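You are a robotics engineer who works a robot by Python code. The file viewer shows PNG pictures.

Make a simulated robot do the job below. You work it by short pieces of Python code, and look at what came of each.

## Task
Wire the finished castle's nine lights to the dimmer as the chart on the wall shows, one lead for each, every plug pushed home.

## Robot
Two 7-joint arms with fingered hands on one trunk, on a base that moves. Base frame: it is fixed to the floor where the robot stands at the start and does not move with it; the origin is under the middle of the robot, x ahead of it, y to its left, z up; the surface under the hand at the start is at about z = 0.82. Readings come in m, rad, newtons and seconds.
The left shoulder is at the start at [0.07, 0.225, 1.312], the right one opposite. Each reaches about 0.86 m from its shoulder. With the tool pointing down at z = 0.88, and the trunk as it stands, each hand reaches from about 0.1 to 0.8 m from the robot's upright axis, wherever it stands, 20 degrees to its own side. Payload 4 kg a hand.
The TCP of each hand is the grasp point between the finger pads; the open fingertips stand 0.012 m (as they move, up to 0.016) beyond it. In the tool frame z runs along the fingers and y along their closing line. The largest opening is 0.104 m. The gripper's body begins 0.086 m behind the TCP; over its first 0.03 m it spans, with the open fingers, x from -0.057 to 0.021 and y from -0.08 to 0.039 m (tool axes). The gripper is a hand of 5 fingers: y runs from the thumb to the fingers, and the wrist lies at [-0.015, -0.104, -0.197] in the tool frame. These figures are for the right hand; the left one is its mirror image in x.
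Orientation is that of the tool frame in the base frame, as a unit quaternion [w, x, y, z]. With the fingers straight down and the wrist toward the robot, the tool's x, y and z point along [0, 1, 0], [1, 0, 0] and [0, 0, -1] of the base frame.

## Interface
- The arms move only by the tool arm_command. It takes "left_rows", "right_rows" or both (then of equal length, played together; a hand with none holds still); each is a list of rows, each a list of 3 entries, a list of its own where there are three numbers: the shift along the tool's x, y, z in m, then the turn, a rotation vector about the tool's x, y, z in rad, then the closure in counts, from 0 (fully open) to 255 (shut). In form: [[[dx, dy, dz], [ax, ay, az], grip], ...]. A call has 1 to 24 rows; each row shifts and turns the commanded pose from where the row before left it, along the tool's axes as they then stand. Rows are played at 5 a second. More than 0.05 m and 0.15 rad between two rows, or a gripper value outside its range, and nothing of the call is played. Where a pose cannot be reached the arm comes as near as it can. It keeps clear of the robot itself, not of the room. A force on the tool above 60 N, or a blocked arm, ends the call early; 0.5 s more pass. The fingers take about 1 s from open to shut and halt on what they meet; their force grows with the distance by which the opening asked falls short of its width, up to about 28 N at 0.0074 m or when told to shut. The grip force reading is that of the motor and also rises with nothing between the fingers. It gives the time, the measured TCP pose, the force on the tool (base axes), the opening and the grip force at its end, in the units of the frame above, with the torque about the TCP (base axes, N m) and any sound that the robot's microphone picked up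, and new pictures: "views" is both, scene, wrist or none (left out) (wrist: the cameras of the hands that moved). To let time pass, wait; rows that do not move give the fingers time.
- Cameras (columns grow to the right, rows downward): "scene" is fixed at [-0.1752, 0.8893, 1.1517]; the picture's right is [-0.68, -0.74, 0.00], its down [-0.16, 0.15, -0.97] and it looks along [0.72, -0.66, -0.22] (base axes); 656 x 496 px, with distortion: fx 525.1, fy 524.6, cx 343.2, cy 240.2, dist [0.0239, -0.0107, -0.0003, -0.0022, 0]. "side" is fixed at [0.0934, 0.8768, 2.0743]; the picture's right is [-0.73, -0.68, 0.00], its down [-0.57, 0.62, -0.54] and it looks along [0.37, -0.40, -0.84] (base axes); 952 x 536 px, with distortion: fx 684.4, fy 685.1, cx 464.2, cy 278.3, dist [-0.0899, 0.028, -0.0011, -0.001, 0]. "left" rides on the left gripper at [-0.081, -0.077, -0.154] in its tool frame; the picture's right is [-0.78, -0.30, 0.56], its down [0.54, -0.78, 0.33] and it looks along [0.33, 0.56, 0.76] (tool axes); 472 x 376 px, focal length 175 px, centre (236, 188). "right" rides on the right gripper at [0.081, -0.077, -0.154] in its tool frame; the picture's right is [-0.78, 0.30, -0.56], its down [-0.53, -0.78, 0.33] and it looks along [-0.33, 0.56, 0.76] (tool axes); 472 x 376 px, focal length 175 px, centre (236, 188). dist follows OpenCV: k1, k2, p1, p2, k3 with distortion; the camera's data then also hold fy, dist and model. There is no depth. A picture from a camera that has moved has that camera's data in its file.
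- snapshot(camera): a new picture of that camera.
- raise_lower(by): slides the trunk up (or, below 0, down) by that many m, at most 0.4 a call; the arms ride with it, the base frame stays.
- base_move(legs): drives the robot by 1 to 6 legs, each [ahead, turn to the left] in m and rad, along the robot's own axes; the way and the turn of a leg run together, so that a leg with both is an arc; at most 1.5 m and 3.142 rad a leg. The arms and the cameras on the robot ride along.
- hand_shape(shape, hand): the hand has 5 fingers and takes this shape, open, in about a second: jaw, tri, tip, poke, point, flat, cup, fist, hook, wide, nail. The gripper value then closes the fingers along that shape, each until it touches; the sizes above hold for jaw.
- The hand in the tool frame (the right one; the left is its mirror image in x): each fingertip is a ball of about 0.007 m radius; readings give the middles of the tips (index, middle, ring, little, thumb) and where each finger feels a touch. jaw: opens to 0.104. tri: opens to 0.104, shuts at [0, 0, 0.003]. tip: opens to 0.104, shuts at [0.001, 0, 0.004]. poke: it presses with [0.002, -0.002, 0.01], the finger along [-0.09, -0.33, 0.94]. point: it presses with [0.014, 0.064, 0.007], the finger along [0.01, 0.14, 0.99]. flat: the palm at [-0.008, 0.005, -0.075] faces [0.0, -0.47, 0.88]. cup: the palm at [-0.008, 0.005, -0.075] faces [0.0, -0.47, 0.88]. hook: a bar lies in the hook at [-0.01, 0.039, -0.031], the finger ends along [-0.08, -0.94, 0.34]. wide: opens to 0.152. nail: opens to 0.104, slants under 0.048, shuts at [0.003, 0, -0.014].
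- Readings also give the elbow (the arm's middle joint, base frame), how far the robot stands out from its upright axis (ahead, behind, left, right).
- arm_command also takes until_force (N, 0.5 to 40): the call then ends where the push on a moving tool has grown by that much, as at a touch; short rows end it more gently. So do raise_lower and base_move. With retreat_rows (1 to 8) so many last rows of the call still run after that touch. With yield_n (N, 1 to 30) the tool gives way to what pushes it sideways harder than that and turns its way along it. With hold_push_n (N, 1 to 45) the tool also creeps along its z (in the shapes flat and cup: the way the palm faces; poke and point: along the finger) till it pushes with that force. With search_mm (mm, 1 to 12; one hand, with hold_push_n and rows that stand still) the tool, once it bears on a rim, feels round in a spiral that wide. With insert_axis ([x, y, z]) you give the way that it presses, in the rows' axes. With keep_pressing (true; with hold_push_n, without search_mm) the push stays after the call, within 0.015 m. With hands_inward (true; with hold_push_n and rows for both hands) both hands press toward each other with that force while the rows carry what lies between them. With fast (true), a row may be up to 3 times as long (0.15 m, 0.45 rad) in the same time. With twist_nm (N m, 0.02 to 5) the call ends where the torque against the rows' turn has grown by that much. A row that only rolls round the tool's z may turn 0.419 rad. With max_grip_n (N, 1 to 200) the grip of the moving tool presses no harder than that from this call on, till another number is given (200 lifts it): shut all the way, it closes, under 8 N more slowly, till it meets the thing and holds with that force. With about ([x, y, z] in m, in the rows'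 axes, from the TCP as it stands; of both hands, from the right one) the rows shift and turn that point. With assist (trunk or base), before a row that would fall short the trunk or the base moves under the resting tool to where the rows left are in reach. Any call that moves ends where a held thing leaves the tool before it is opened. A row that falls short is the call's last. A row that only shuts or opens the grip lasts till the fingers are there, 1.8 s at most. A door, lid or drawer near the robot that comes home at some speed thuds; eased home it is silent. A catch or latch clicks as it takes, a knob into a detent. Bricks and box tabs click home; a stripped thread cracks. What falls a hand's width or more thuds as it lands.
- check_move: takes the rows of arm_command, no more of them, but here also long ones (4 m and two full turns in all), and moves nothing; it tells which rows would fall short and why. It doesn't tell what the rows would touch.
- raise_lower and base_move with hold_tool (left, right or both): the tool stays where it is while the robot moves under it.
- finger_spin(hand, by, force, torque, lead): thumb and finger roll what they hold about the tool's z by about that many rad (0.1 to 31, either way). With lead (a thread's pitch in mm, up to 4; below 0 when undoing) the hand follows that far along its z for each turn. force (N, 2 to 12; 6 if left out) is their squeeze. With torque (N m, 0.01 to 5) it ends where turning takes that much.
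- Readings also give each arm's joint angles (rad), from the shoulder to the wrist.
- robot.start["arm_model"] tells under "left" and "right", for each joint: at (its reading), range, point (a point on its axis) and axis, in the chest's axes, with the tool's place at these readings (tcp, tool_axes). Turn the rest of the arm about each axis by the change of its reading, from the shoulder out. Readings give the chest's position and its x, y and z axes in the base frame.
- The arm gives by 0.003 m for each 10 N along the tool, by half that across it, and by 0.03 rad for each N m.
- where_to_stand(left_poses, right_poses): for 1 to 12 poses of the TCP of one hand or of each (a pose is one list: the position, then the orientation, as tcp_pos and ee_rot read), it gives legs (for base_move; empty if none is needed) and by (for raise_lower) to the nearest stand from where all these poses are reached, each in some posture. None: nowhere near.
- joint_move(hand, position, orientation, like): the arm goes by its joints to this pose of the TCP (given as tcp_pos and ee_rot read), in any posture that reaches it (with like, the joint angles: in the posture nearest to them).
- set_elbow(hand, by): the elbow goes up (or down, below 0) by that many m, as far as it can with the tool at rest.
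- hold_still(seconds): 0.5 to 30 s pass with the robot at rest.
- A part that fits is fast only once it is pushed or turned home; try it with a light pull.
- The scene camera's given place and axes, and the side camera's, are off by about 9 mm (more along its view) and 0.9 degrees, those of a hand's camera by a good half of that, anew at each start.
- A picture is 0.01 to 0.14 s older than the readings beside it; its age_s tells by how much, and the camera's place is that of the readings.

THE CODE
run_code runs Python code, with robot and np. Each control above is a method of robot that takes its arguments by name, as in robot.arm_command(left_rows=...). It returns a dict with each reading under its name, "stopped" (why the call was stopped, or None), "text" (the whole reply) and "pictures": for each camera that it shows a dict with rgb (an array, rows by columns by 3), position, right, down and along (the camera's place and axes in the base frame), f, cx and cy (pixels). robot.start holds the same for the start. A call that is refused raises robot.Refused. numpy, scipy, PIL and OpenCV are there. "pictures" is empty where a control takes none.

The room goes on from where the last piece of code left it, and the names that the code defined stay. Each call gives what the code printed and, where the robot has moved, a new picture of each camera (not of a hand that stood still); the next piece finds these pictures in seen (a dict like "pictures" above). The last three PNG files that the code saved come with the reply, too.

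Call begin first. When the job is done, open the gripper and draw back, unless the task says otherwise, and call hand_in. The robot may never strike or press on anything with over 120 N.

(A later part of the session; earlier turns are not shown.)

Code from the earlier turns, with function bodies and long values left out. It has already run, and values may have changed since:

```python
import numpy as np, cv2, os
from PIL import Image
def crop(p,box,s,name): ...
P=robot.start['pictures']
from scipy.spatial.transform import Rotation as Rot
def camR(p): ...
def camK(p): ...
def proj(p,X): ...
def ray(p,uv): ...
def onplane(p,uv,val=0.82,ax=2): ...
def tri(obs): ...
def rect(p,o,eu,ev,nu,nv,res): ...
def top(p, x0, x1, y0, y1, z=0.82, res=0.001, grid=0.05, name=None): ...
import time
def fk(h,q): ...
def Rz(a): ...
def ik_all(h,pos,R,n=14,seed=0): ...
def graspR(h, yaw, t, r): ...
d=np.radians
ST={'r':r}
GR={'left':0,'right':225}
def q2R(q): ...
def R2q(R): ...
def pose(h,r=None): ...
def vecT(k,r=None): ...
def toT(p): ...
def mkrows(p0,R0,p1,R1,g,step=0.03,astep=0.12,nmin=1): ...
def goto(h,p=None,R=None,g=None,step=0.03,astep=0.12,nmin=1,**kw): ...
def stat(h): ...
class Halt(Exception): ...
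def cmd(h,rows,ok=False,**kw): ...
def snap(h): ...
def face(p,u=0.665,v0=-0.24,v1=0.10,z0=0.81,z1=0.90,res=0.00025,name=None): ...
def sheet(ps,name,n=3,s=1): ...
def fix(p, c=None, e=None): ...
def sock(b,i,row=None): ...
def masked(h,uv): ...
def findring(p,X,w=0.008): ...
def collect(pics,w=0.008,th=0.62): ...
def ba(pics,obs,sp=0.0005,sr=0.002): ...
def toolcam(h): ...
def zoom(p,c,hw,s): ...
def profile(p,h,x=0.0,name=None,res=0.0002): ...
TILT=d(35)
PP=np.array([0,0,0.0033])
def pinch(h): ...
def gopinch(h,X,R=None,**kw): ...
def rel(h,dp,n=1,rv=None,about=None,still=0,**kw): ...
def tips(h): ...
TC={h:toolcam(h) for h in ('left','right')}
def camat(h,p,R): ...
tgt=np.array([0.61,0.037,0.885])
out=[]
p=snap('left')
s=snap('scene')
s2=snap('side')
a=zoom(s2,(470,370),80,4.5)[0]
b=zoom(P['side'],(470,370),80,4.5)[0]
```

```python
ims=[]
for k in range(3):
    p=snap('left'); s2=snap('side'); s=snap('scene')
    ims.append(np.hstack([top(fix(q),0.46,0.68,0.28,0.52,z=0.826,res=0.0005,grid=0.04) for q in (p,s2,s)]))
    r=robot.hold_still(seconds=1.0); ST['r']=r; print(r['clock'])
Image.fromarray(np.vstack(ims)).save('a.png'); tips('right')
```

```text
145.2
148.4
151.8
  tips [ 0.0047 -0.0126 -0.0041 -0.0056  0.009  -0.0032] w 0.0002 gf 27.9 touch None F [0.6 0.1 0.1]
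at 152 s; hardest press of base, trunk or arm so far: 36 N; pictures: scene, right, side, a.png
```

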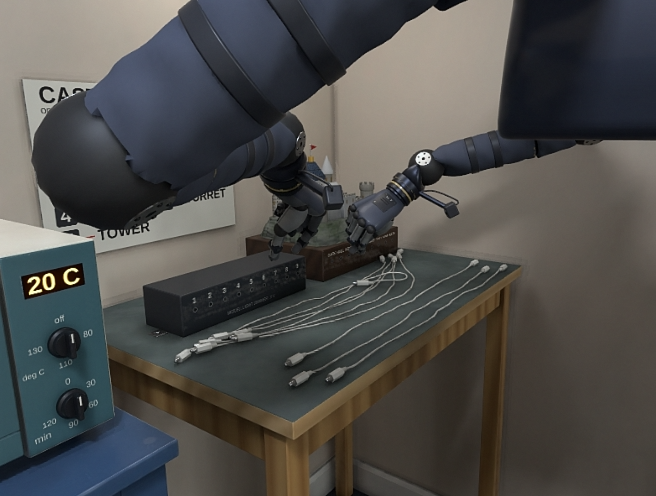

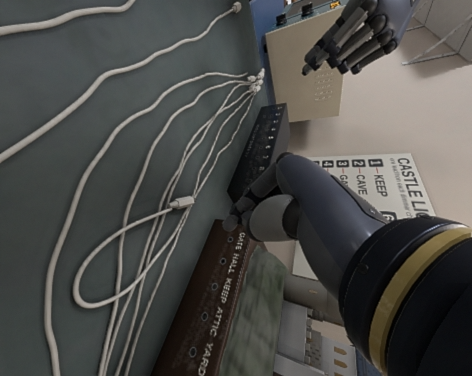

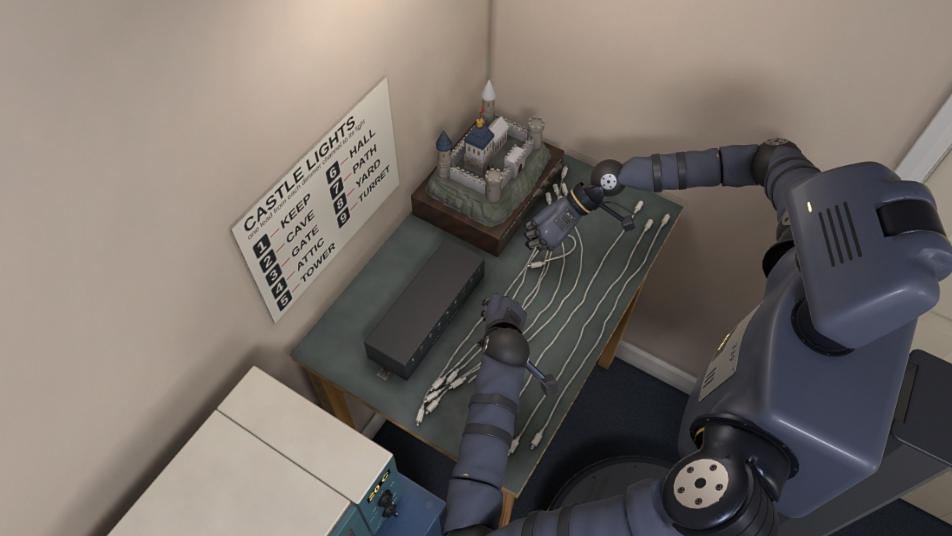

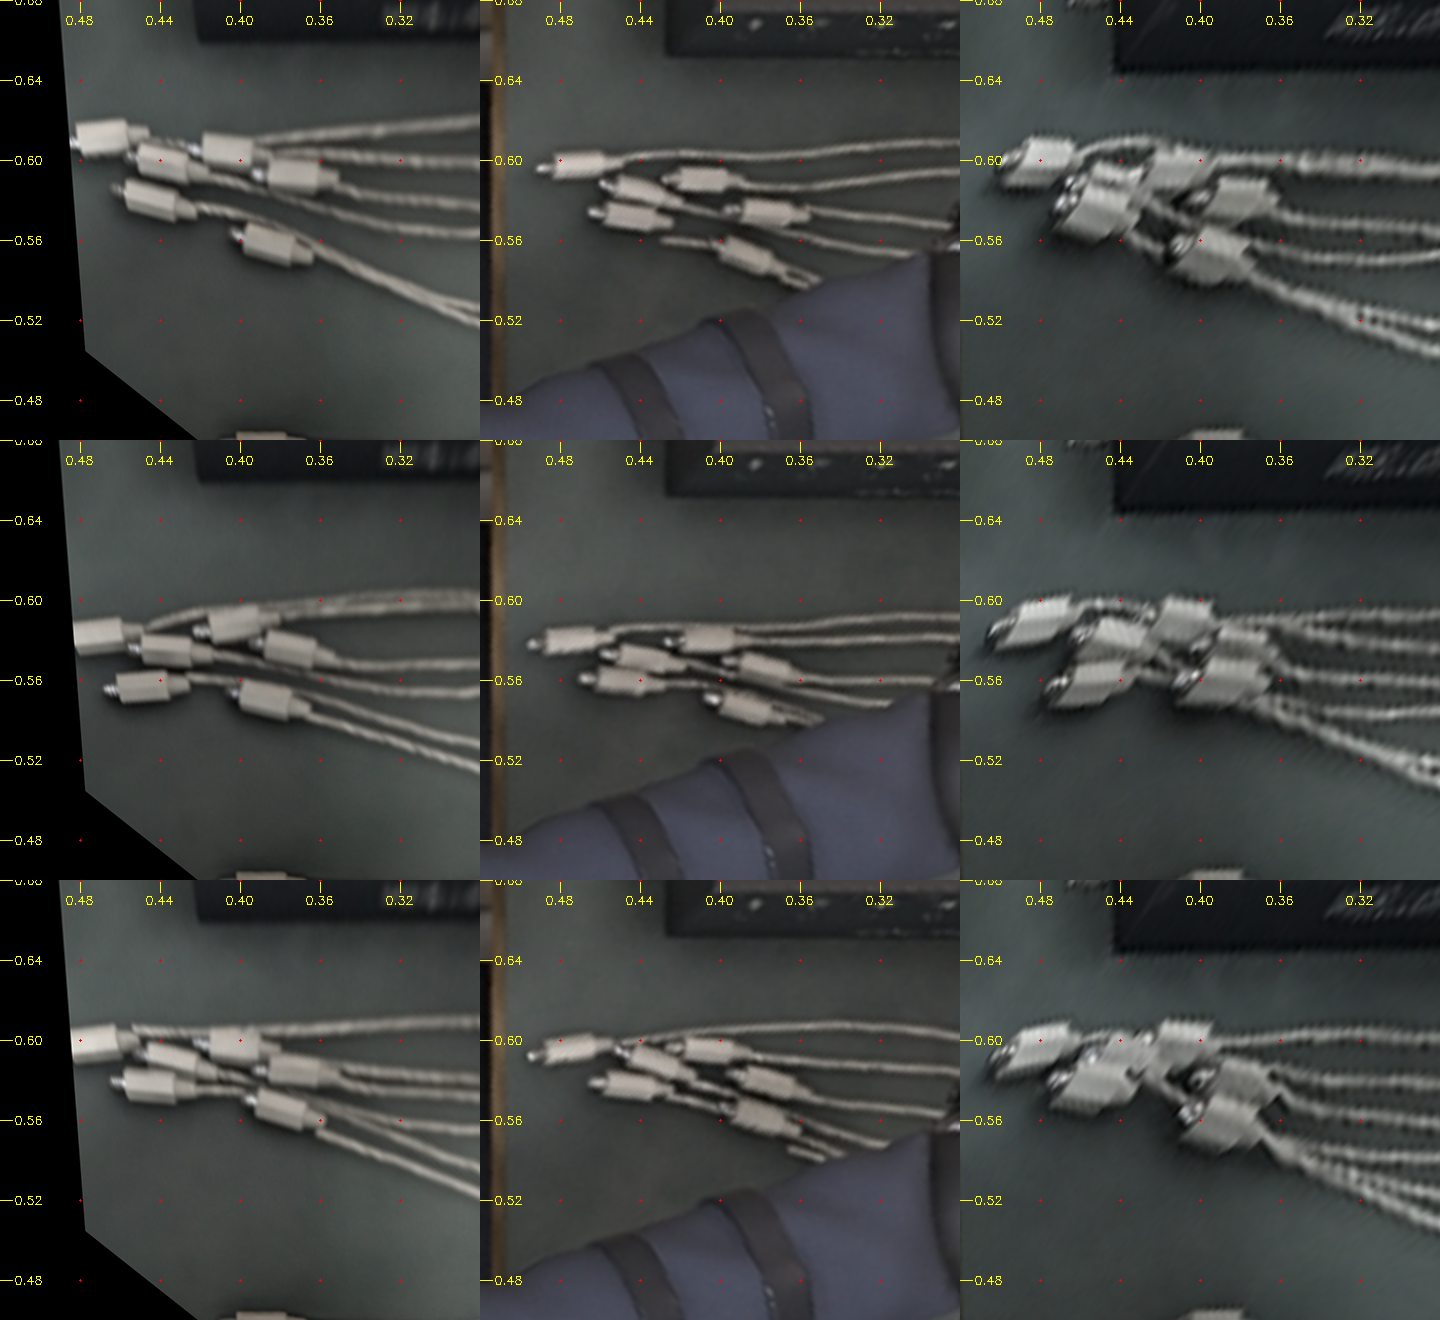

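```python
GR['right']=190
r=cmd('right',[[[0,0,0],[0,0,0],190]]); print(r['clock']); tips('right')
fr=[]
for k in range(4):
    rr=robot.snapshot(camera='side'); s2=toT(rr['pictures']['side']); print(rr['text'][:200].replace('\n',' | '), rr['taken'])
    fr.append(top(s2,0.42,0.68,-0.32,0.53,z=0.826,res=0.0007,grid=0.1))
Image.fromarray(np.vstack(fr)).save('a.png')
```

```text
>> heard thud
158.2
  tips [ 0.0001  0.0199  0.0039  0.0005 -0.0209  0.0027] w 0.0266 gf 0.0 touch None F [ 1.1  0.9 -0.1]
taken 
taken 
taken 
taken
at 162 s; hardest press of base, trunk or arm so far: 36 N; pictures: scene, right, side, a.png
```

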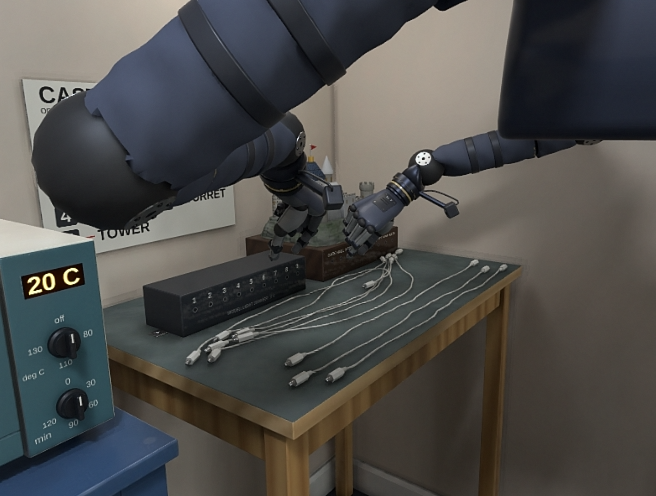

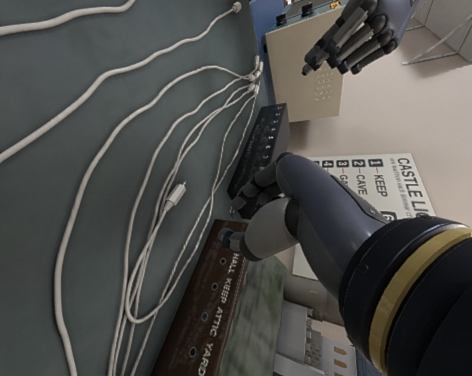

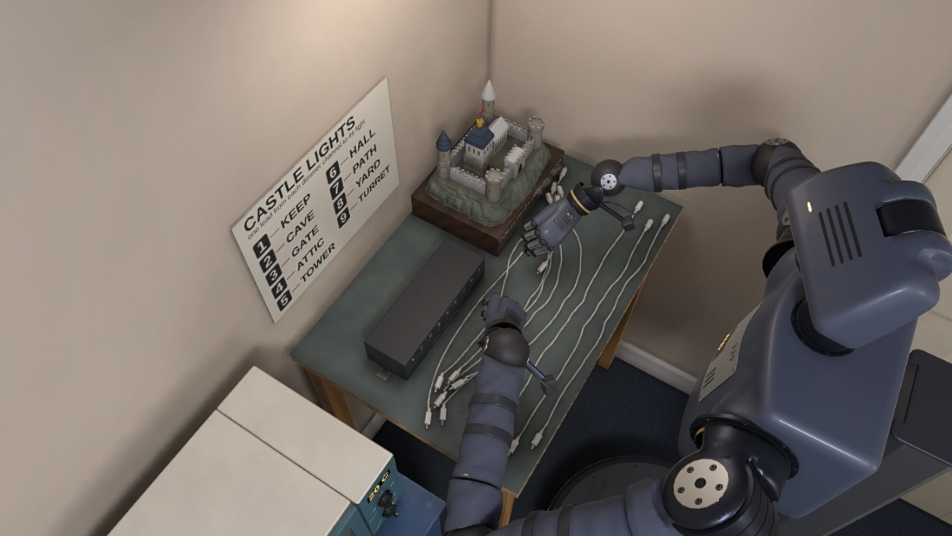

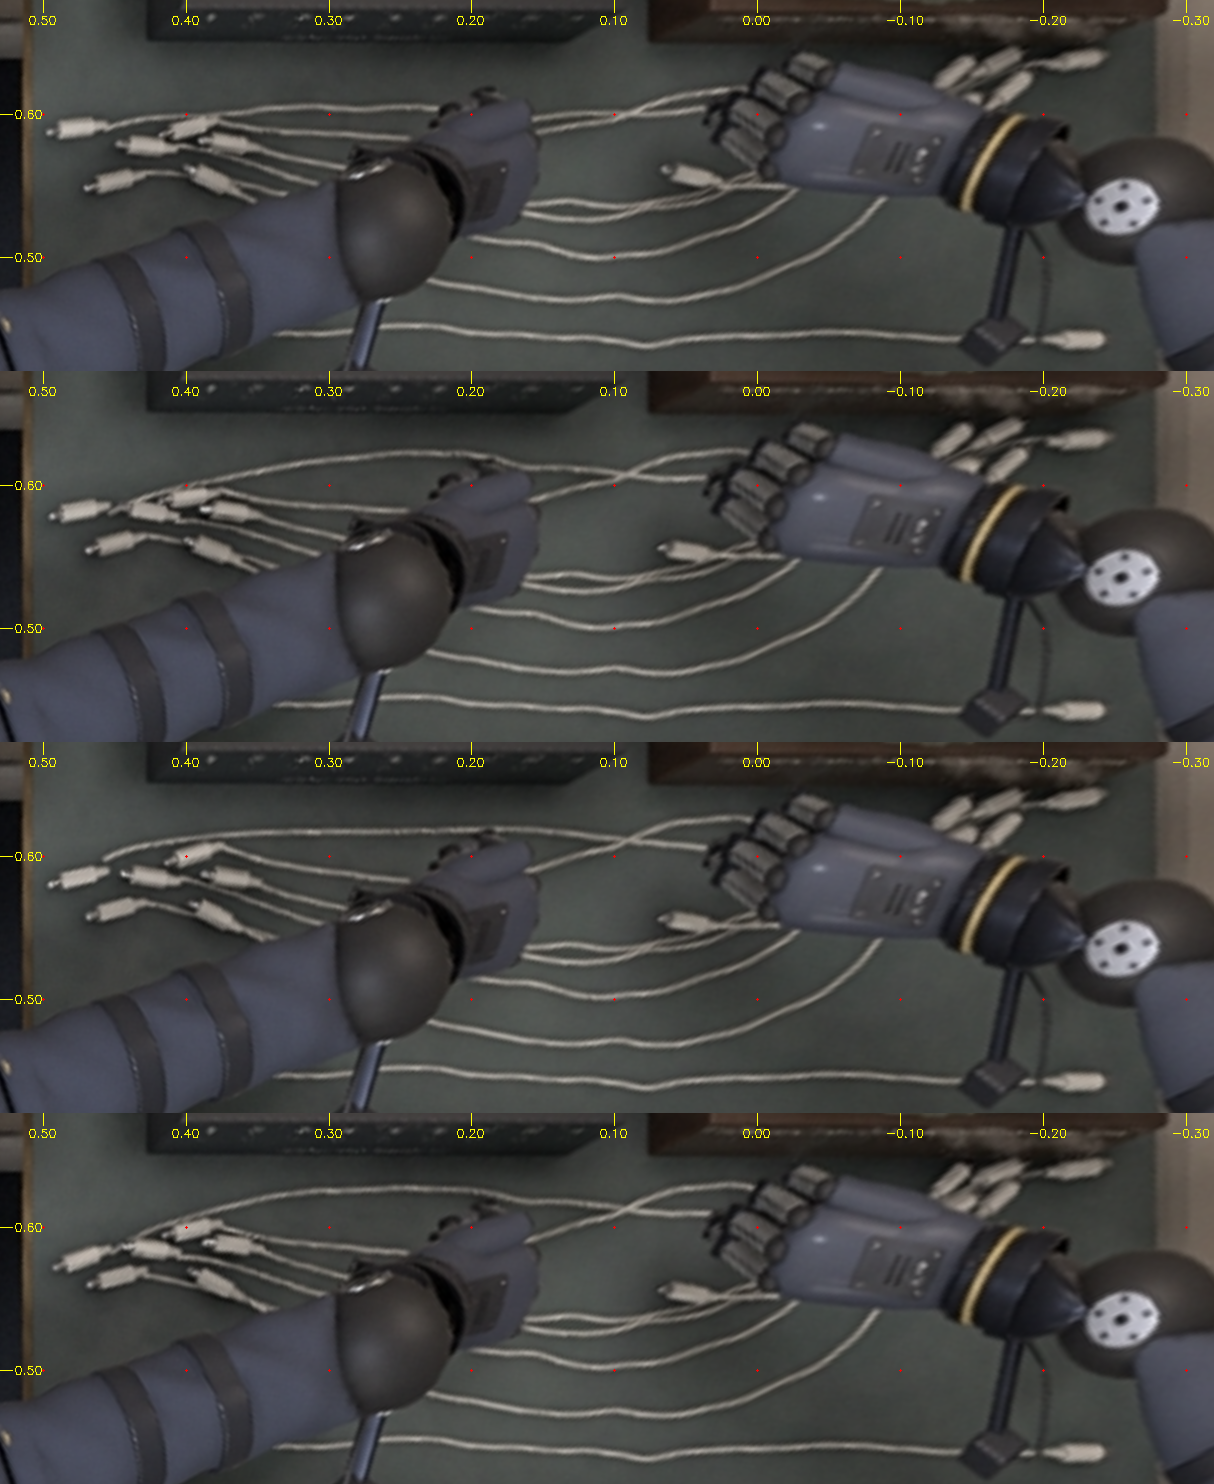

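```python
def goto2(pl,Rl,pr,Rr,step=0.03,astep=0.12,**kw):
    a0,A0=pose('left'); b0,B0=pose('right'); pl=np.array(pl,float); pr=np.array(pr,float)
    n=max(len(mkrows(a0,A0,pl,Rl,0,step,astep)),len(mkrows(b0,B0,pr,Rr,0,step,astep)))
    L=mkrows(a0,A0,pl,Rl,GR['left'],step,astep,n); Rw=mkrows(b0,B0,pr,Rr,GR['right'],step,astep,n)
    for i in range(0,n,24):
        r=robot.arm_command(left_rows=L[i:i+24],right_rows=Rw[i:i+24],**kw); ST['r']=r
        if r.get('heard'): print('  heard',r['heard'])
        if r['stopped']: print('STOPPED',r['stopped']); raise Halt()
    return r
r=goto2((0.58,0.47,0.91),graspR('left',d(70),d(15),0),(0.57,-0.20,0.92),graspR('right',d(-70),d(15),0))
print(r['clock'])
rows=[]
for k in range(4):
    r=robot.arm_command(left_rows=[[[0,0,0],[0,0,0],GR['left']]],right_rows=[[[0,0,0],[0,0,0],GR['right']]],views='wrist'); ST['r']=r; print(r['clock'],r.get('heard'))
    pp={}
    for h in('left','right'):
        p=toT(r['pictures'][h]); p['tp'],p['tR']=pose(h); p['h']=h; pp[h]=p
    rows.append(np.hstack([top(fix(pp['left']),0.50,0.66,0.24,0.52,z=0.826,res=0.0004,grid=0.04),top(fix(pp['right']),0.51,0.67,-0.29,-0.01,z=0.826,res=0.0004,grid=0.04)]))
Image.fromarray(np.vstack(rows)).save('a.png')
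```

```text
169.0
169.6 None
170.9 None
172.1 None
173.2 None
at 174 s; hardest press of base, trunk or arm so far: 36 N; pictures: scene, right, left, side, a.png
```

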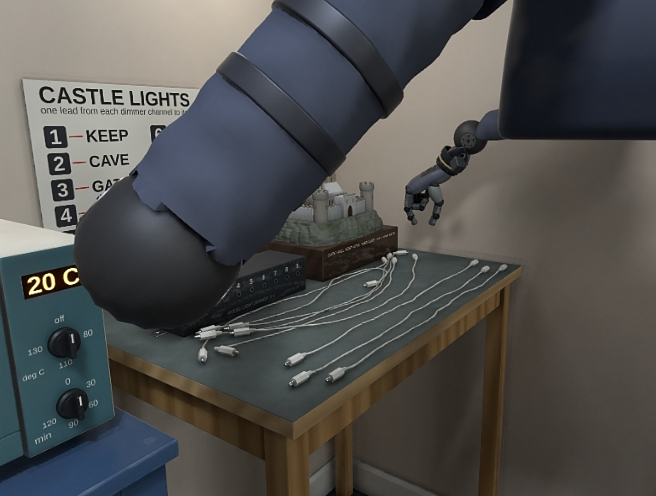

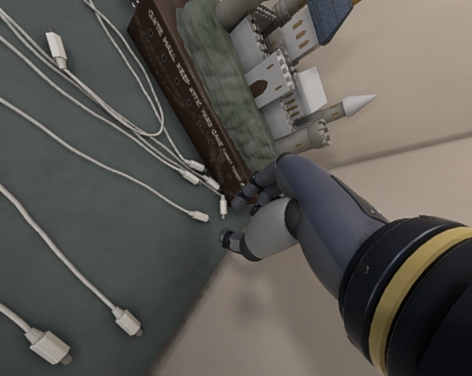

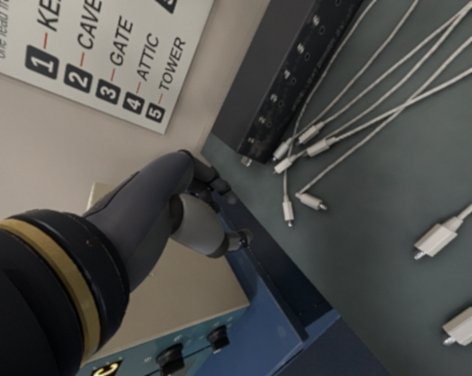

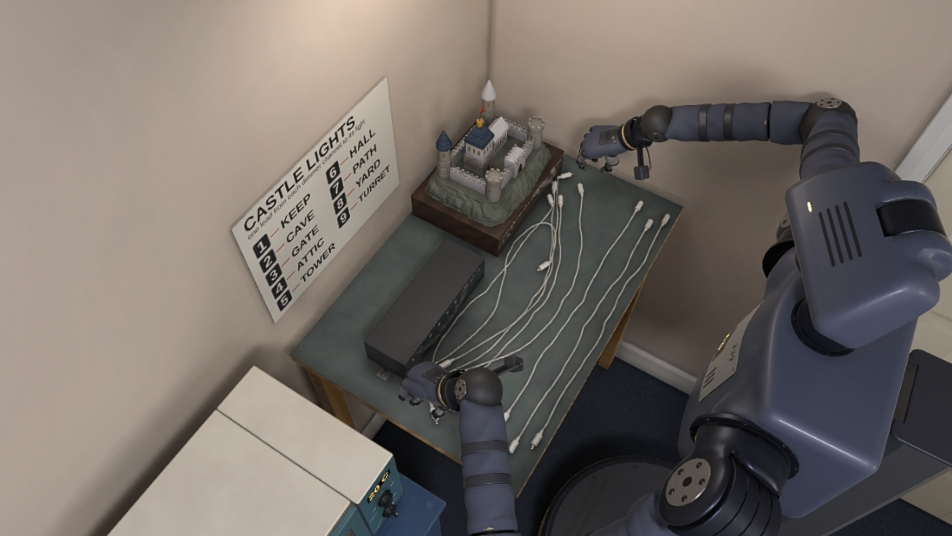

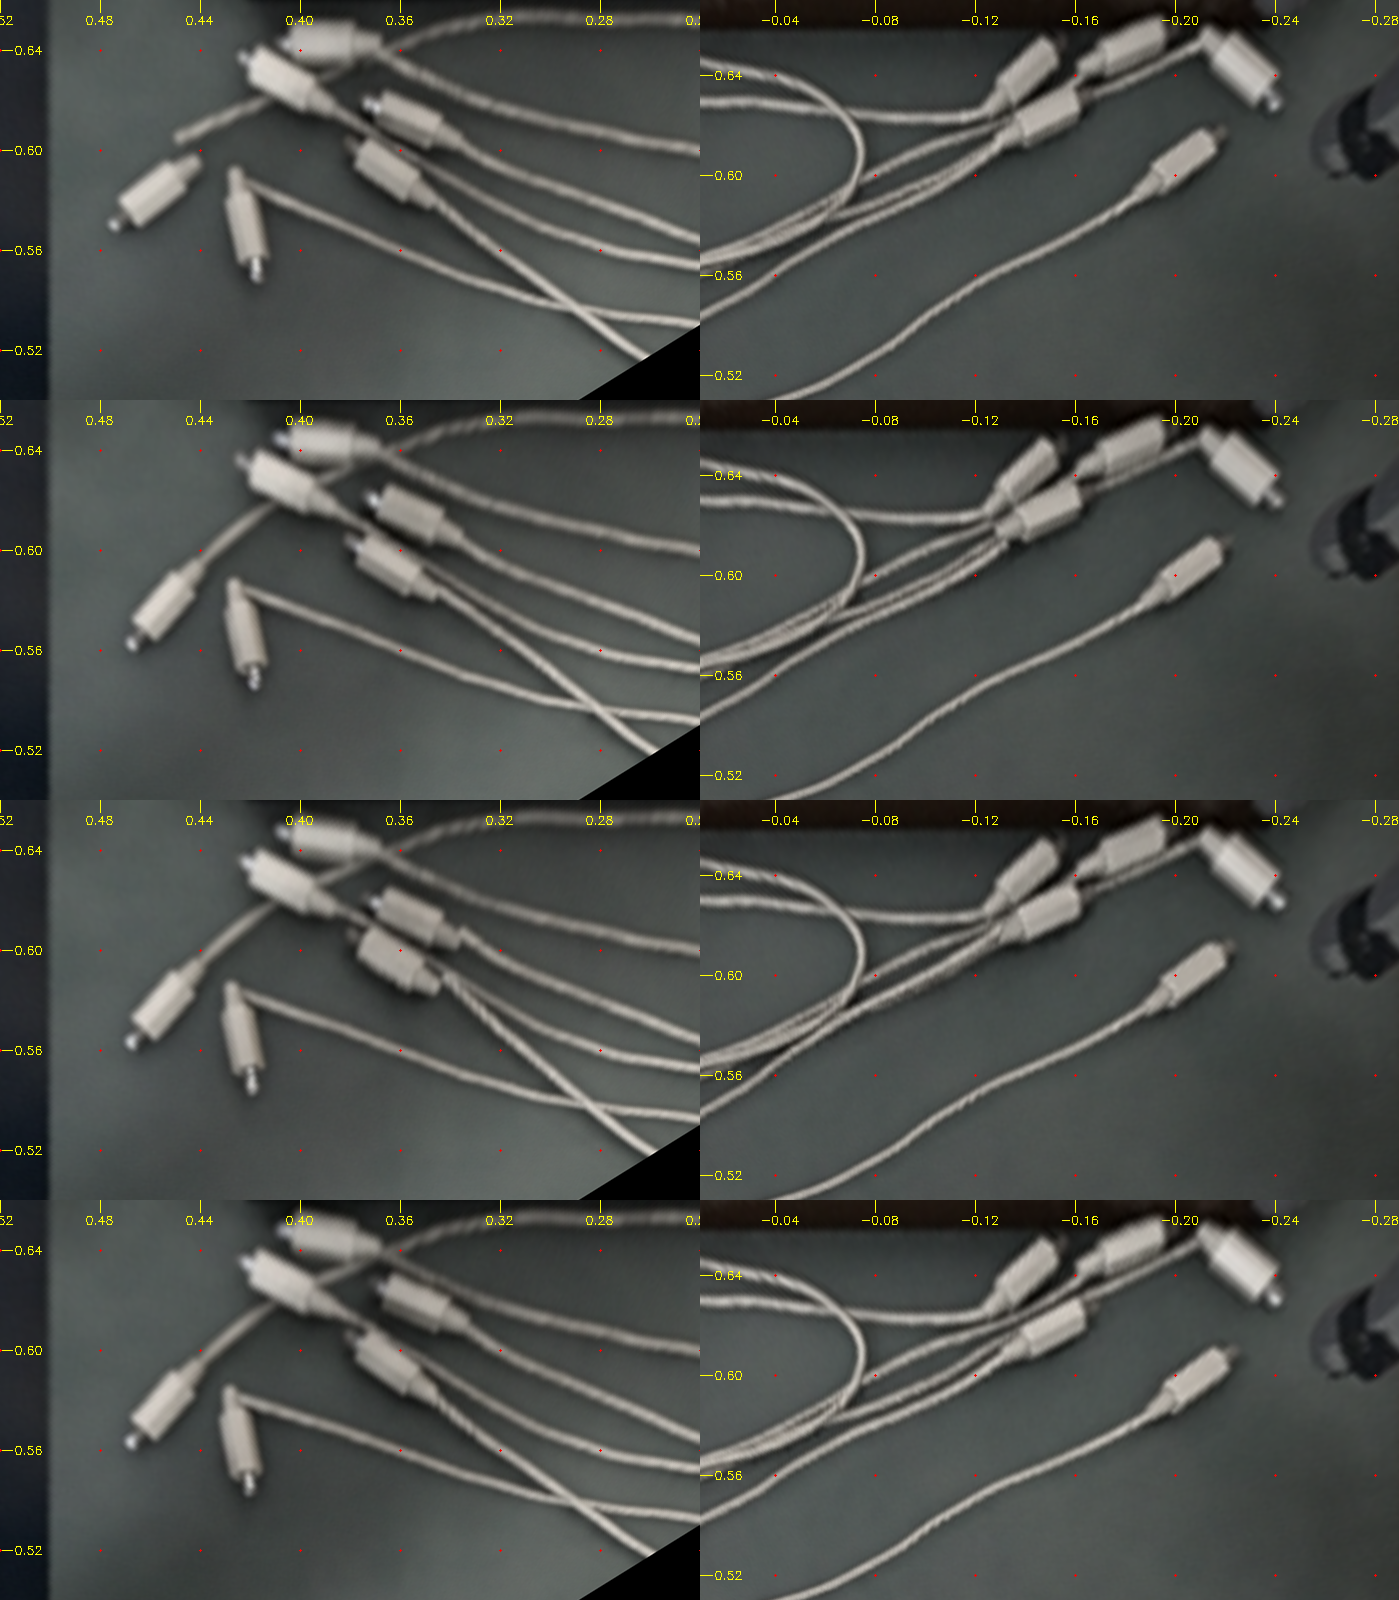

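```python
def both():
    r=robot.arm_command(left_rows=[[[0,0,0],[0,0,0],GR['left']]],right_rows=[[[0,0,0],[0,0,0],GR['right']]],views='wrist'); ST['r']=r
    pp={}
    for h in('left','right'):
        p=toT(r['pictures'][h]); p['tp'],p['tR']=pose(h); p['h']=h; pp[h]=p
    return pp
def dif(a,b):
    a=cv2.GaussianBlur(a['rgb'].astype(np.float32).mean(2),(0,0),0.8); b=cv2.GaussianBlur(b['rgb'].astype(np.float32).mean(2),(0,0),0.8)
    return int((abs(a/a.mean()-b/b.mean())*a.mean()>30).sum())
rows=[]; prev=both()
for k in range(4):
    r=robot.hold_still(seconds=3); 
    pp=both(); print(ST['r']['clock'],r.get('heard'),dif(pp['left'],prev['left']),dif(pp['right'],prev['right'])); prev=pp
    rows.append(np.hstack([top(fix(pp['left']),0.50,0.66,0.24,0.52,z=0.826,res=0.0005,grid=0.04),top(fix(pp['right']),0.51,0.67,-0.29,-0.01,z=0.826,res=0.0005,grid=0.04)]))
Image.fromarray(np.vstack(rows)).save('a.png')
```

```text
183.6 None 315 1148
188.1 None 836 2224
192.6 None 145 444
197.1 None 197 618
at 198 s; hardest press of base, trunk or arm so far: 36 N; pictures: scene, side, a.png
```

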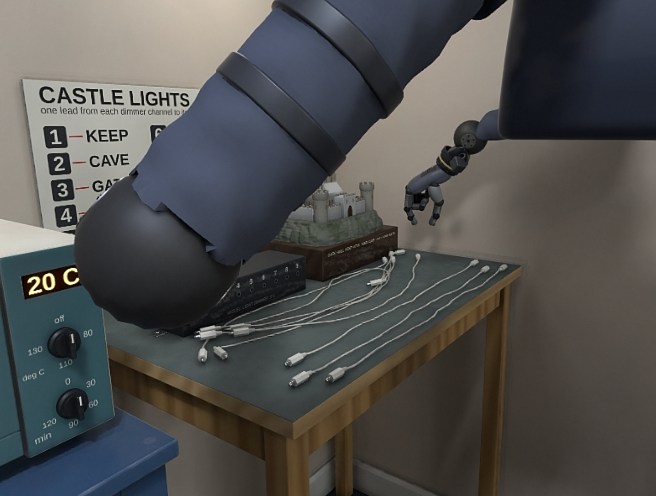

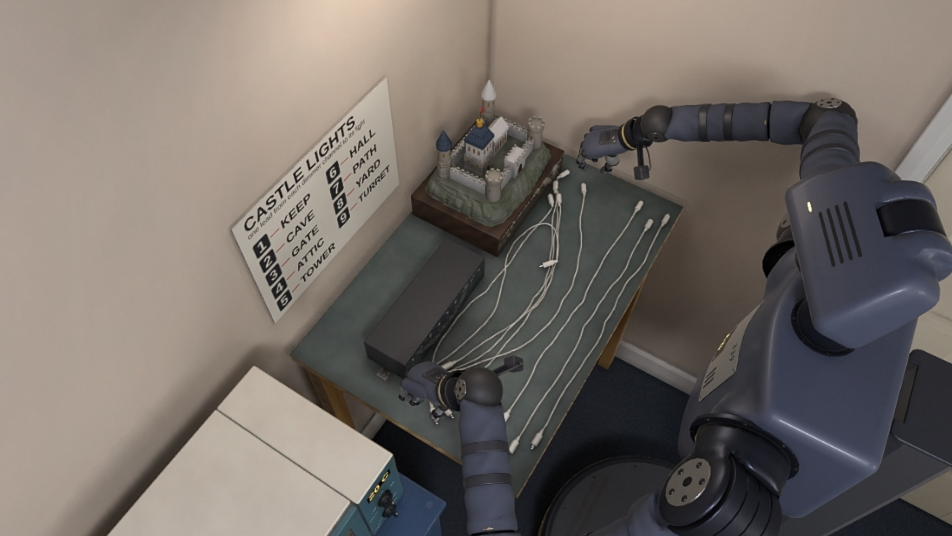

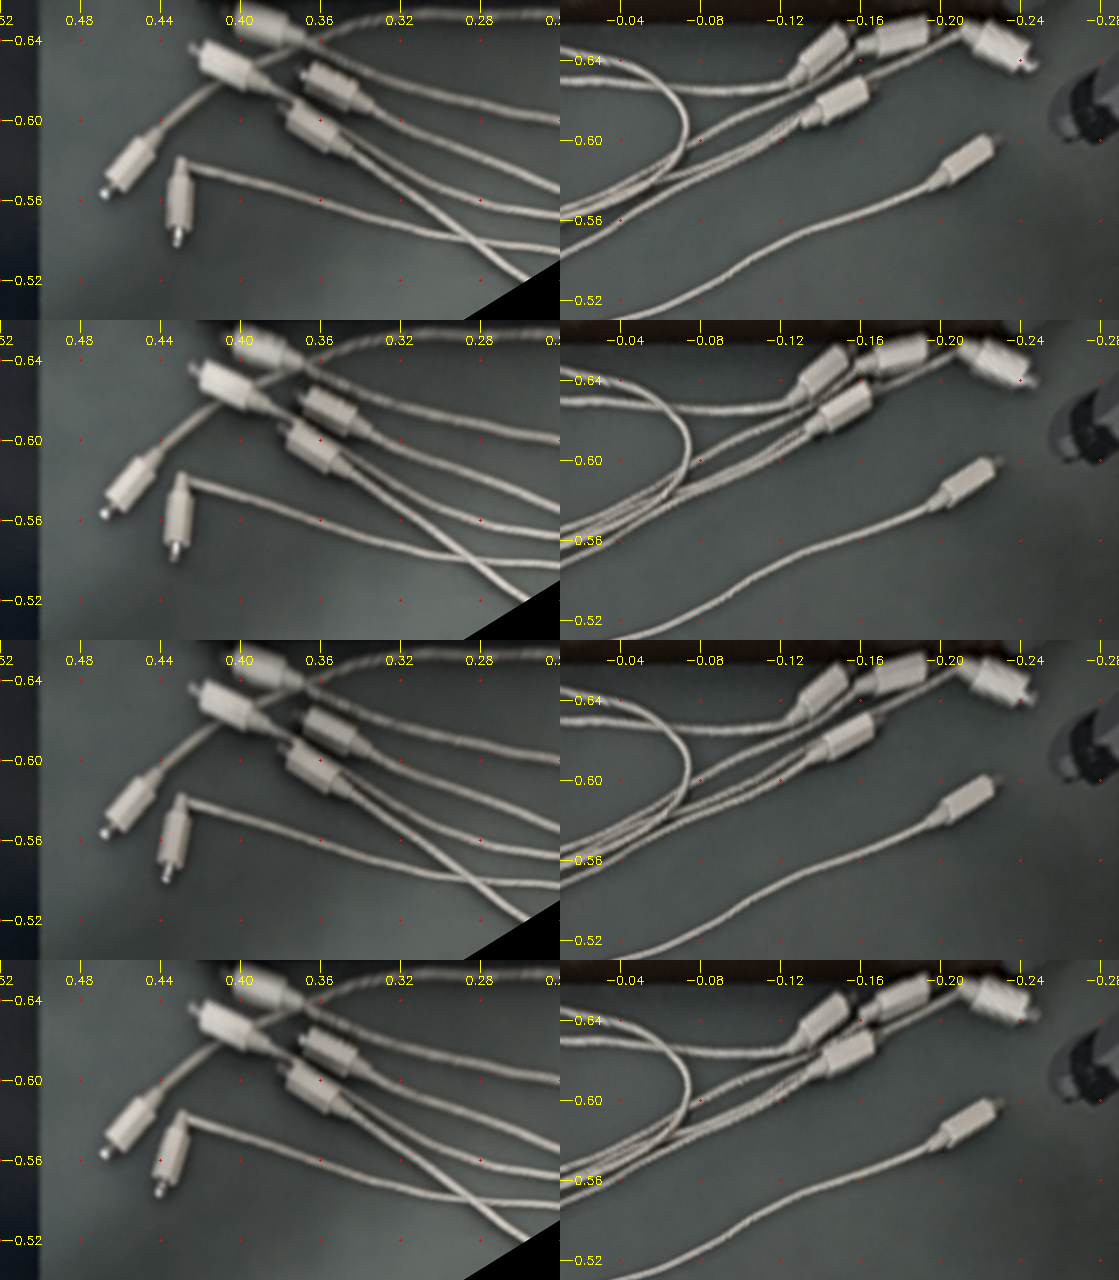

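```python
t0=time.time()
prev=both()
for k in range(3):
    r=robot.hold_still(seconds=8)
    pp=both(); print(ST['r']['clock'],r.get('heard'),dif(pp['left'],prev['left']),dif(pp['right'],prev['right'])); prev=pp
print(time.time()-t0)
Image.fromarray(np.hstack([top(fix(pp['left']),0.42,0.68,0.17,0.52,z=0.825,res=0.0005,grid=0.04),top(fix(pp['right']),0.42,0.68,-0.29,0.10,z=0.825,res=0.0005,grid=0.04)])).save('a.png')
```

```text
212.5 None 387 926
222.0 None 1621 222
231.5 None 2081 824
204.85904240608215
at 232 s; hardest press of base, trunk or arm so far: 36 N; pictures: scene, side, a.png
```

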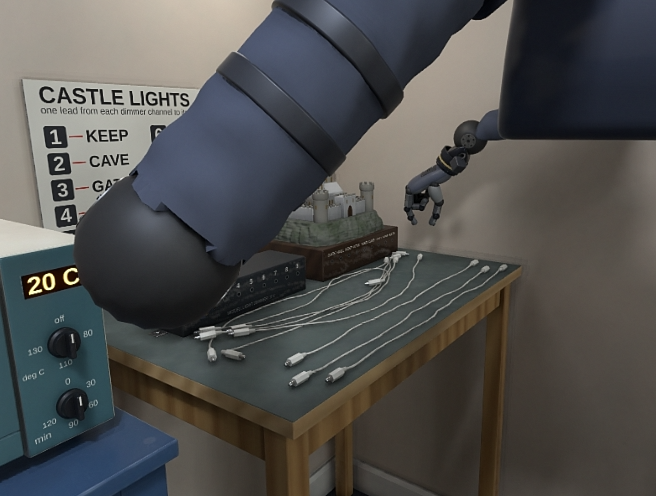

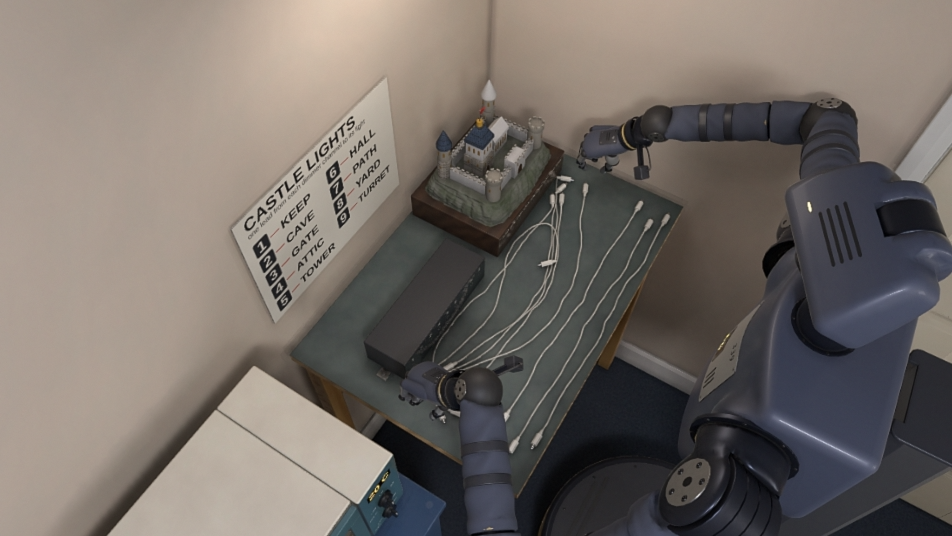

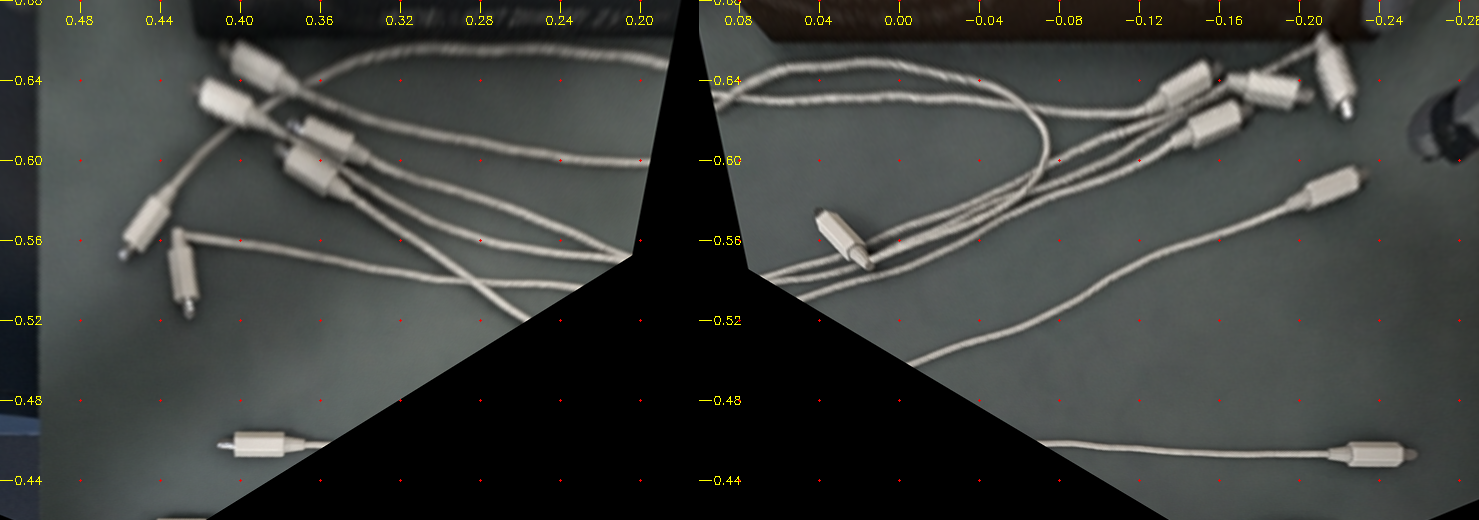

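```python
from scipy.optimize import minimize
from scipy.ndimage import map_coordinates
ang=np.arange(12)*np.pi/6
def basis(a):
    a=a/np.linalg.norm(a); b=np.cross([0,0,1.],a); b/=np.linalg.norm(b); return a,b,np.cross(a,b)
def plugparts(c,a):
    a,b,n=basis(np.array(a,float)); ring=np.cos(ang)[:,None]*b+np.sin(ang)[:,None]*n
    f=lambda x,r: c+a*x+ring*r
    return [np.vstack([f(-.012,.0056),f(.012,.0056)]),np.vstack([f(-.012,.0037),f(-.022,.0025)]),np.vstack([f(.012,.00275),f(.0185,.00275),f(.021,.001)])]
def white(p):
    if 'W' not in p:
        im=p['rgb'].astype(np.float32); w=im[...,0]*1.0+0.0*im[...,1]; w=np.minimum(w,im[...,1]*1.15)+0.8*np.clip(im[...,0]-im[...,2],-15,10)
        p['W']=cv2.GaussianBlur(np.log(np.clip(w,25,255)),(0,0),0.6)
    return p['W']
def outline(p,c,a):
    hs=[cv2.convexHull(proj(p,X).astype(np.float32))[:,0] for X in plugparts(c,a)[:2]]
    P_=[];N_=[];L_=[]
    for j,h in enumerate(hs):
        e=np.roll(h,-1,0)-h; l=np.linalg.norm(e,axis=1)+1e-9; n=np.c_[e[:,1],-e[:,0]]/l[:,None]
        if ((h+e/2-h.mean(0))*n).sum()<0: n=-n
        k=np.ceil(l/1.0).astype(int); idx=np.repeat(np.arange(len(h)),k); t=(np.arange(k.sum())-np.repeat(np.cumsum(k)-k,k)+.5)/k[idx]
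        pts=h[idx]+e[idx]*t[:,None]
        o=hs[1-j]; eo=np.roll(o,-1,0)-o; no=np.c_[eo[:,1],-eo[:,0]]; no/=np.linalg.norm(no,axis=1,keepdims=True)+1e-9
        if ((o+eo/2-o.mean(0))*no).sum()<0: no=-no
        sd=((pts[:,None]-o[None])*no[None]).sum(2).max(1)
        P_.append(pts);N_.append(n[idx]);L_.append((l/k)[idx]*np.clip(sd/0.7,0,1))
    return np.vstack(P_),np.vstack(N_),np.concatenate(L_)
def escore(p,c,a,o=1.0):
    pts,n,l=outline(p,c,a); W=white(p)
    s=lambda q: map_coordinates(W,[q[:,1],q[:,0]],order=1,mode='nearest')
    g=s(pts-n*o)-s(pts+n*o)
    return (np.tanh(g/0.5)*l).sum()/l.sum()
def dirv(yaw,pitch=0): return np.array([np.cos(yaw)*np.cos(pitch),np.sin(yaw)*np.cos(pitch),np.sin(pitch)])
ZP=0.8265
def fit_table(p,u,v,yaw,z=ZP,w=0.006,wa=20):
    best=[]; rng=np.random.default_rng(0)
    f=lambda x,o=1.0: -escore(p,np.array([x[0],x[1],z]),dirv(x[2]),o)+0.01*(((x[0]-u)/w)**2+((x[1]-v)/w)**2+((x[2]-yaw)/d(wa))**2)
    X=np.array([u,v,yaw])+np.r_[[[0,0,0]],rng.uniform(-1,1,(200,3))]*[w,w,d(wa)]
    sc=[f(x,2.0) for x in X]
    for i in np.argsort(sc)[:3]:
        s=minimize(f,X[i],method='Nelder-Mead',options=dict(initial_simplex=X[i]+np.r_[[[0,0,0]],np.diag([.001,.001,.06])],xatol=2e-4,fatol=1e-3,maxfev=90)); best.append((s.fun,s.x))
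    fv,x=min(best,key=lambda b:b[0]); return x,-fv
def overlay(p,plugs,c=None,hw=36,s=8,gain=1.5):
    c=proj(p,plugs[0][0]) if c is None else c
    im,m=zoom(p,c,hw,s); im=np.clip(im*gain,0,255).astype(np.uint8)
    for (cc,a),col in zip(plugs,[(255,0,0),(0,255,255),(255,255,0)]*5):
        for X in plugparts(cc,a):
            h=cv2.convexHull(m(proj(p,X)).astype(np.float32)); cv2.polylines(im,[np.round(h).astype(np.int32)],True,col,1,cv2.LINE_AA)
    return im
ims=[]
for h,g in (('right',(0.587,-0.217,-68)),('right',(0.617,-0.157,-62)),('right',(0.563,0.03,45)),('left',(0.568,0.447,140)),('left',(0.543,0.428,185)),('left',(0.597,0.365,60))):
    q=fix(pp[h]); t0=time.time(); x,s=fit_table(q,g[0],g[1],d(g[2])); print(x[:2],np.degrees(x[2]),s,time.time()-t0)
    ims.append(overlay(q,[(np.r_[x[:2],ZP],dirv(x[2]))],hw=28,s=7))
sheet(ims,'a.png')
```

```text
[ 0.5853 -0.2146] -68.60246459321105 0.8953704900564453 0.479262113571167
[ 0.6174 -0.1568] -65.55009901215942 0.9056921095950612 0.43769192695617676
[0.5618 0.0283] 44.03950168211205 0.6491332495709042 0.46225452423095703
[0.5674 0.4465] 145.20329531138512 0.8602251842054959 0.28925490379333496
[0.5433 0.4285] 188.1625195196998 0.8180392984662985 0.2466413974761963
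[0.594  0.3649] 57.273506111056875 0.7414905687370652 0.26680469512939453
at 232 s; hardest press of base, trunk or arm so far: 36 N; pictures: a.png
```

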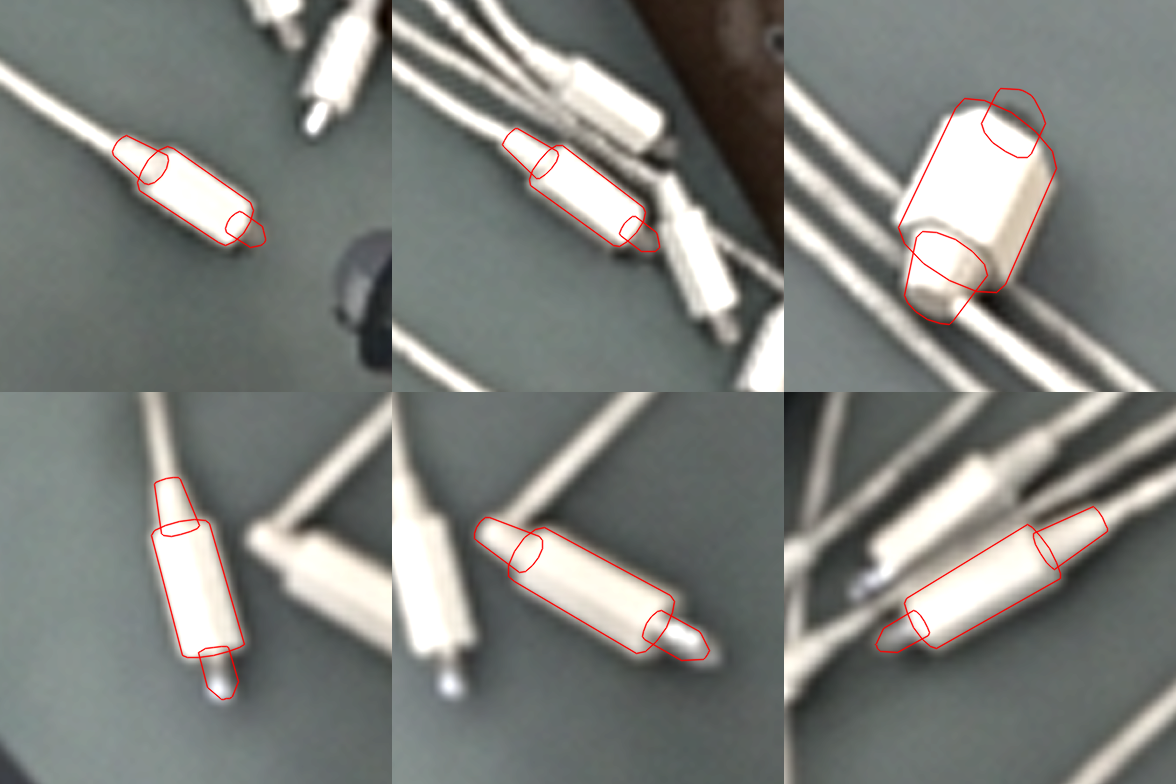

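```python
HELD={}
def shot(h,r=None):
    r=r or ST['r']; p=toT(r['pictures'][h]); p['tp'],p['tR']=pose(h,r); p['h']=h; return p
def still(h,n=1,**kw): return cmd(h,[[[0,0,0],[0,0,0],GR[h]]]*n,**kw)
def look(h):
    return fix(snap(h))
def intool(p,c,a): return p['tR'].T@(c-p['tp']),p['tR'].T@a
def fromtool(p,c,a): return p['tp']+p['tR']@c,p['tR']@a
OPEN=205
def hover(h,u,v,yaw,tilt=None,z=0.868,roll=0.0):
    tilt=TILT if tilt is None else tilt
    R=graspR(h,yaw,tilt,roll)
    if GR[h]!=OPEN: GR[h]=OPEN
    gopinch(h,(u,v,z),R); 
    q=look(h); x,s=fit_table(q,u,v,yaw,w=0.008)
    print('hover fit',x[:2],round(np.degrees(x[2]),1),round(s,2)); return q,x,s
def grab(h,x,tilt=None,back=0.002,side=0.0,zmax=0.8325):
    tilt=TILT if tilt is None else tilt
    R=graspR(h,x[2],tilt,0); a=dirv(x[2]); X=np.r_[x[:2],0]-a*back+R[:,1]*side
    gopinch(h,X+[0,0,0.845],R)
    q=look(h); x2,s=fit_table(q,x[0],x[1],x[2],w=0.004,wa=10); print('low fit',x2[:2],round(np.degrees(x2[2]),1),round(s,2))
    if s>0.5:
        x=x2; R=graspR(h,x[2],tilt,0); X=np.r_[x[:2],0]-dirv(x[2])*back+R[:,1]*side
    gopinch(h,X+[0,0,0.8375],R)
    r=rel(h,(0,0,-0.012),n=6,until_force=3,ok=True); z=pinch(h)[2]; print('touch at',pinch(h)); tips(h)
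    if z>zmax: print('TOO HIGH'); return [overlay(look(h),[(np.r_[x[:2],ZP],dirv(x[2]))],hw=30,s=7)],False
    GR[h]=255; still(h,5,max_grip_n=200,ok=True); tips(h)
    q1=look(h); X=pinch(h); yw=x[2]
    x3,s=fit_table(q1,X[0]+back*np.cos(yw),X[1]+back*np.sin(yw),yw,w=0.003,wa=8); print('closed fit',x3[:2]-X[:2],round(np.degrees(x3[2]-yw),1),round(s,2))
    c,a=np.r_[x3[:2],ZP],dirv(x3[2]); HELD[h]=intool(q1,c,a)
    ims=[overlay(q,[(np.r_[x2[:2],ZP],dirv(x2[2]))],hw=30,s=7),overlay(q1,[(c,a)],hw=30,s=7)]
    rel(h,np.r_[-dirv(yw)[:2]*0.004,0.025],n=4,ok=True); tips(h)
    return ims,True
def fit_hand(h,q,sp=(0.0012,0.0007,0.001),sa=(6,10)):
    c0,a0=fromtool(q,*HELD[h]); Pn=q['tp']+q['tR']@PP
    b=q['tR'][:,1]-a0*(q['tR'][:,1]@a0); b/=np.linalg.norm(b); n=np.cross(a0,b)
    sg=np.r_[sp,d(np.array(sa))]
    def mk(x):
        x=x*sg; Rr=Rot.from_rotvec(n*x[3]+b*x[4]).as_matrix()
        return Pn+Rr@(c0-Pn)+a0*x[0]+b*x[1]+n*x[2],Rr@a0
    f=lambda x,o=1.0: -escore(q,*mk(x),o)+0.008*(x@x)
    rng=np.random.default_rng(0); X=np.r_[np.zeros((1,5)),rng.normal(size=(150,5))*[.5,.5,.5,1.2,1.2]]; sc=[f(x,1.5) for x in X]; best=[]
    for i in np.argsort(sc)[:3]:
        s=minimize(f,X[i],method='Nelder-Mead',options=dict(initial_simplex=X[i]+np.r_[np.zeros((1,5)),np.eye(5)*0.5],xatol=0.03,fatol=1e-3,maxfev=160)); best.append((s.fun,s.x))
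    fv,x=min(best,key=lambda b:b[0]); c,a=mk(x)
    print('in hand: shift mm',np.round(x[:3]*sg[:3]*1000,1),'rot deg',np.round(np.degrees(x[3:]*sg[3:]),1),'score',round(-fv,2),'axis yaw/pitch',round(np.degrees(np.arctan2(a[1],a[0])),1),round(np.degrees(np.arcsin(a[2])),1))
    return c,a,-fv
q,x,s=hover('right',0.585,-0.2146,d(-68))
if s>0.6:
    ims,ok=grab('right',x)
    if ok:
        q=look('right'); c,a,s=fit_hand('right',q); ims.append(overlay(q,[(c,a)],hw=30,s=7))
    sheet(ims,'a.png')
else: Image.fromarray(overlay(q,[(np.r_[x[:2],ZP],dirv(x[2]))],hw=60,s=6)).save('a.png')
```

```text
hover fit [ 0.5865 -0.2156] -70.2 0.88
low fit [ 0.5855 -0.213 ] -70.8 0.88
STOPPED right stopped in row 6 (right hand): the force on the tool changed by as much as was asked; the commanded pose now lies on the row's line, as far along as the tool got
touch at [ 0.5844 -0.2093  0.8292]
  tips [ 0.0002  0.0159  0.0042 -0.0008 -0.0182  0.0033] w 0.0181 gf 0.1 touch [[0.0019, 0.0188, 0.0132], None, None, None, None] F [-0.4 -0.5  1.7]
  tips [ 0.0008  0.0096  0.0038 -0.0013 -0.0088  0.0026] w 0.0039 gf 28.9 touch [[0.001, 0.0054, 0.0045], None, None, None, [-0.0001, -0.0039, 0.0045]] F [0.6 0.2 3.2]
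closed fit [ 0.0031 -0.0011] 10.4 0.48
  tips [ 0.0011  0.0091  0.0047  0.0035 -0.0096  0.0031] w 0.0039 gf 12.0 touch [[0.0021, 0.0048, 0.0052], None, None, None, [0.004, -0.0068, 0.0048]] F [ 0.1 -0.3 -0.4]
in hand: shift mm [-0.4 -0.3 -1. ] rot deg [-11.6   3.2] score 0.31 axis yaw/pitch -72.1 -3.2
at 250 s; hardest press of base, trunk or arm so far: 36 N; pictures: scene, right, side, a.png
```

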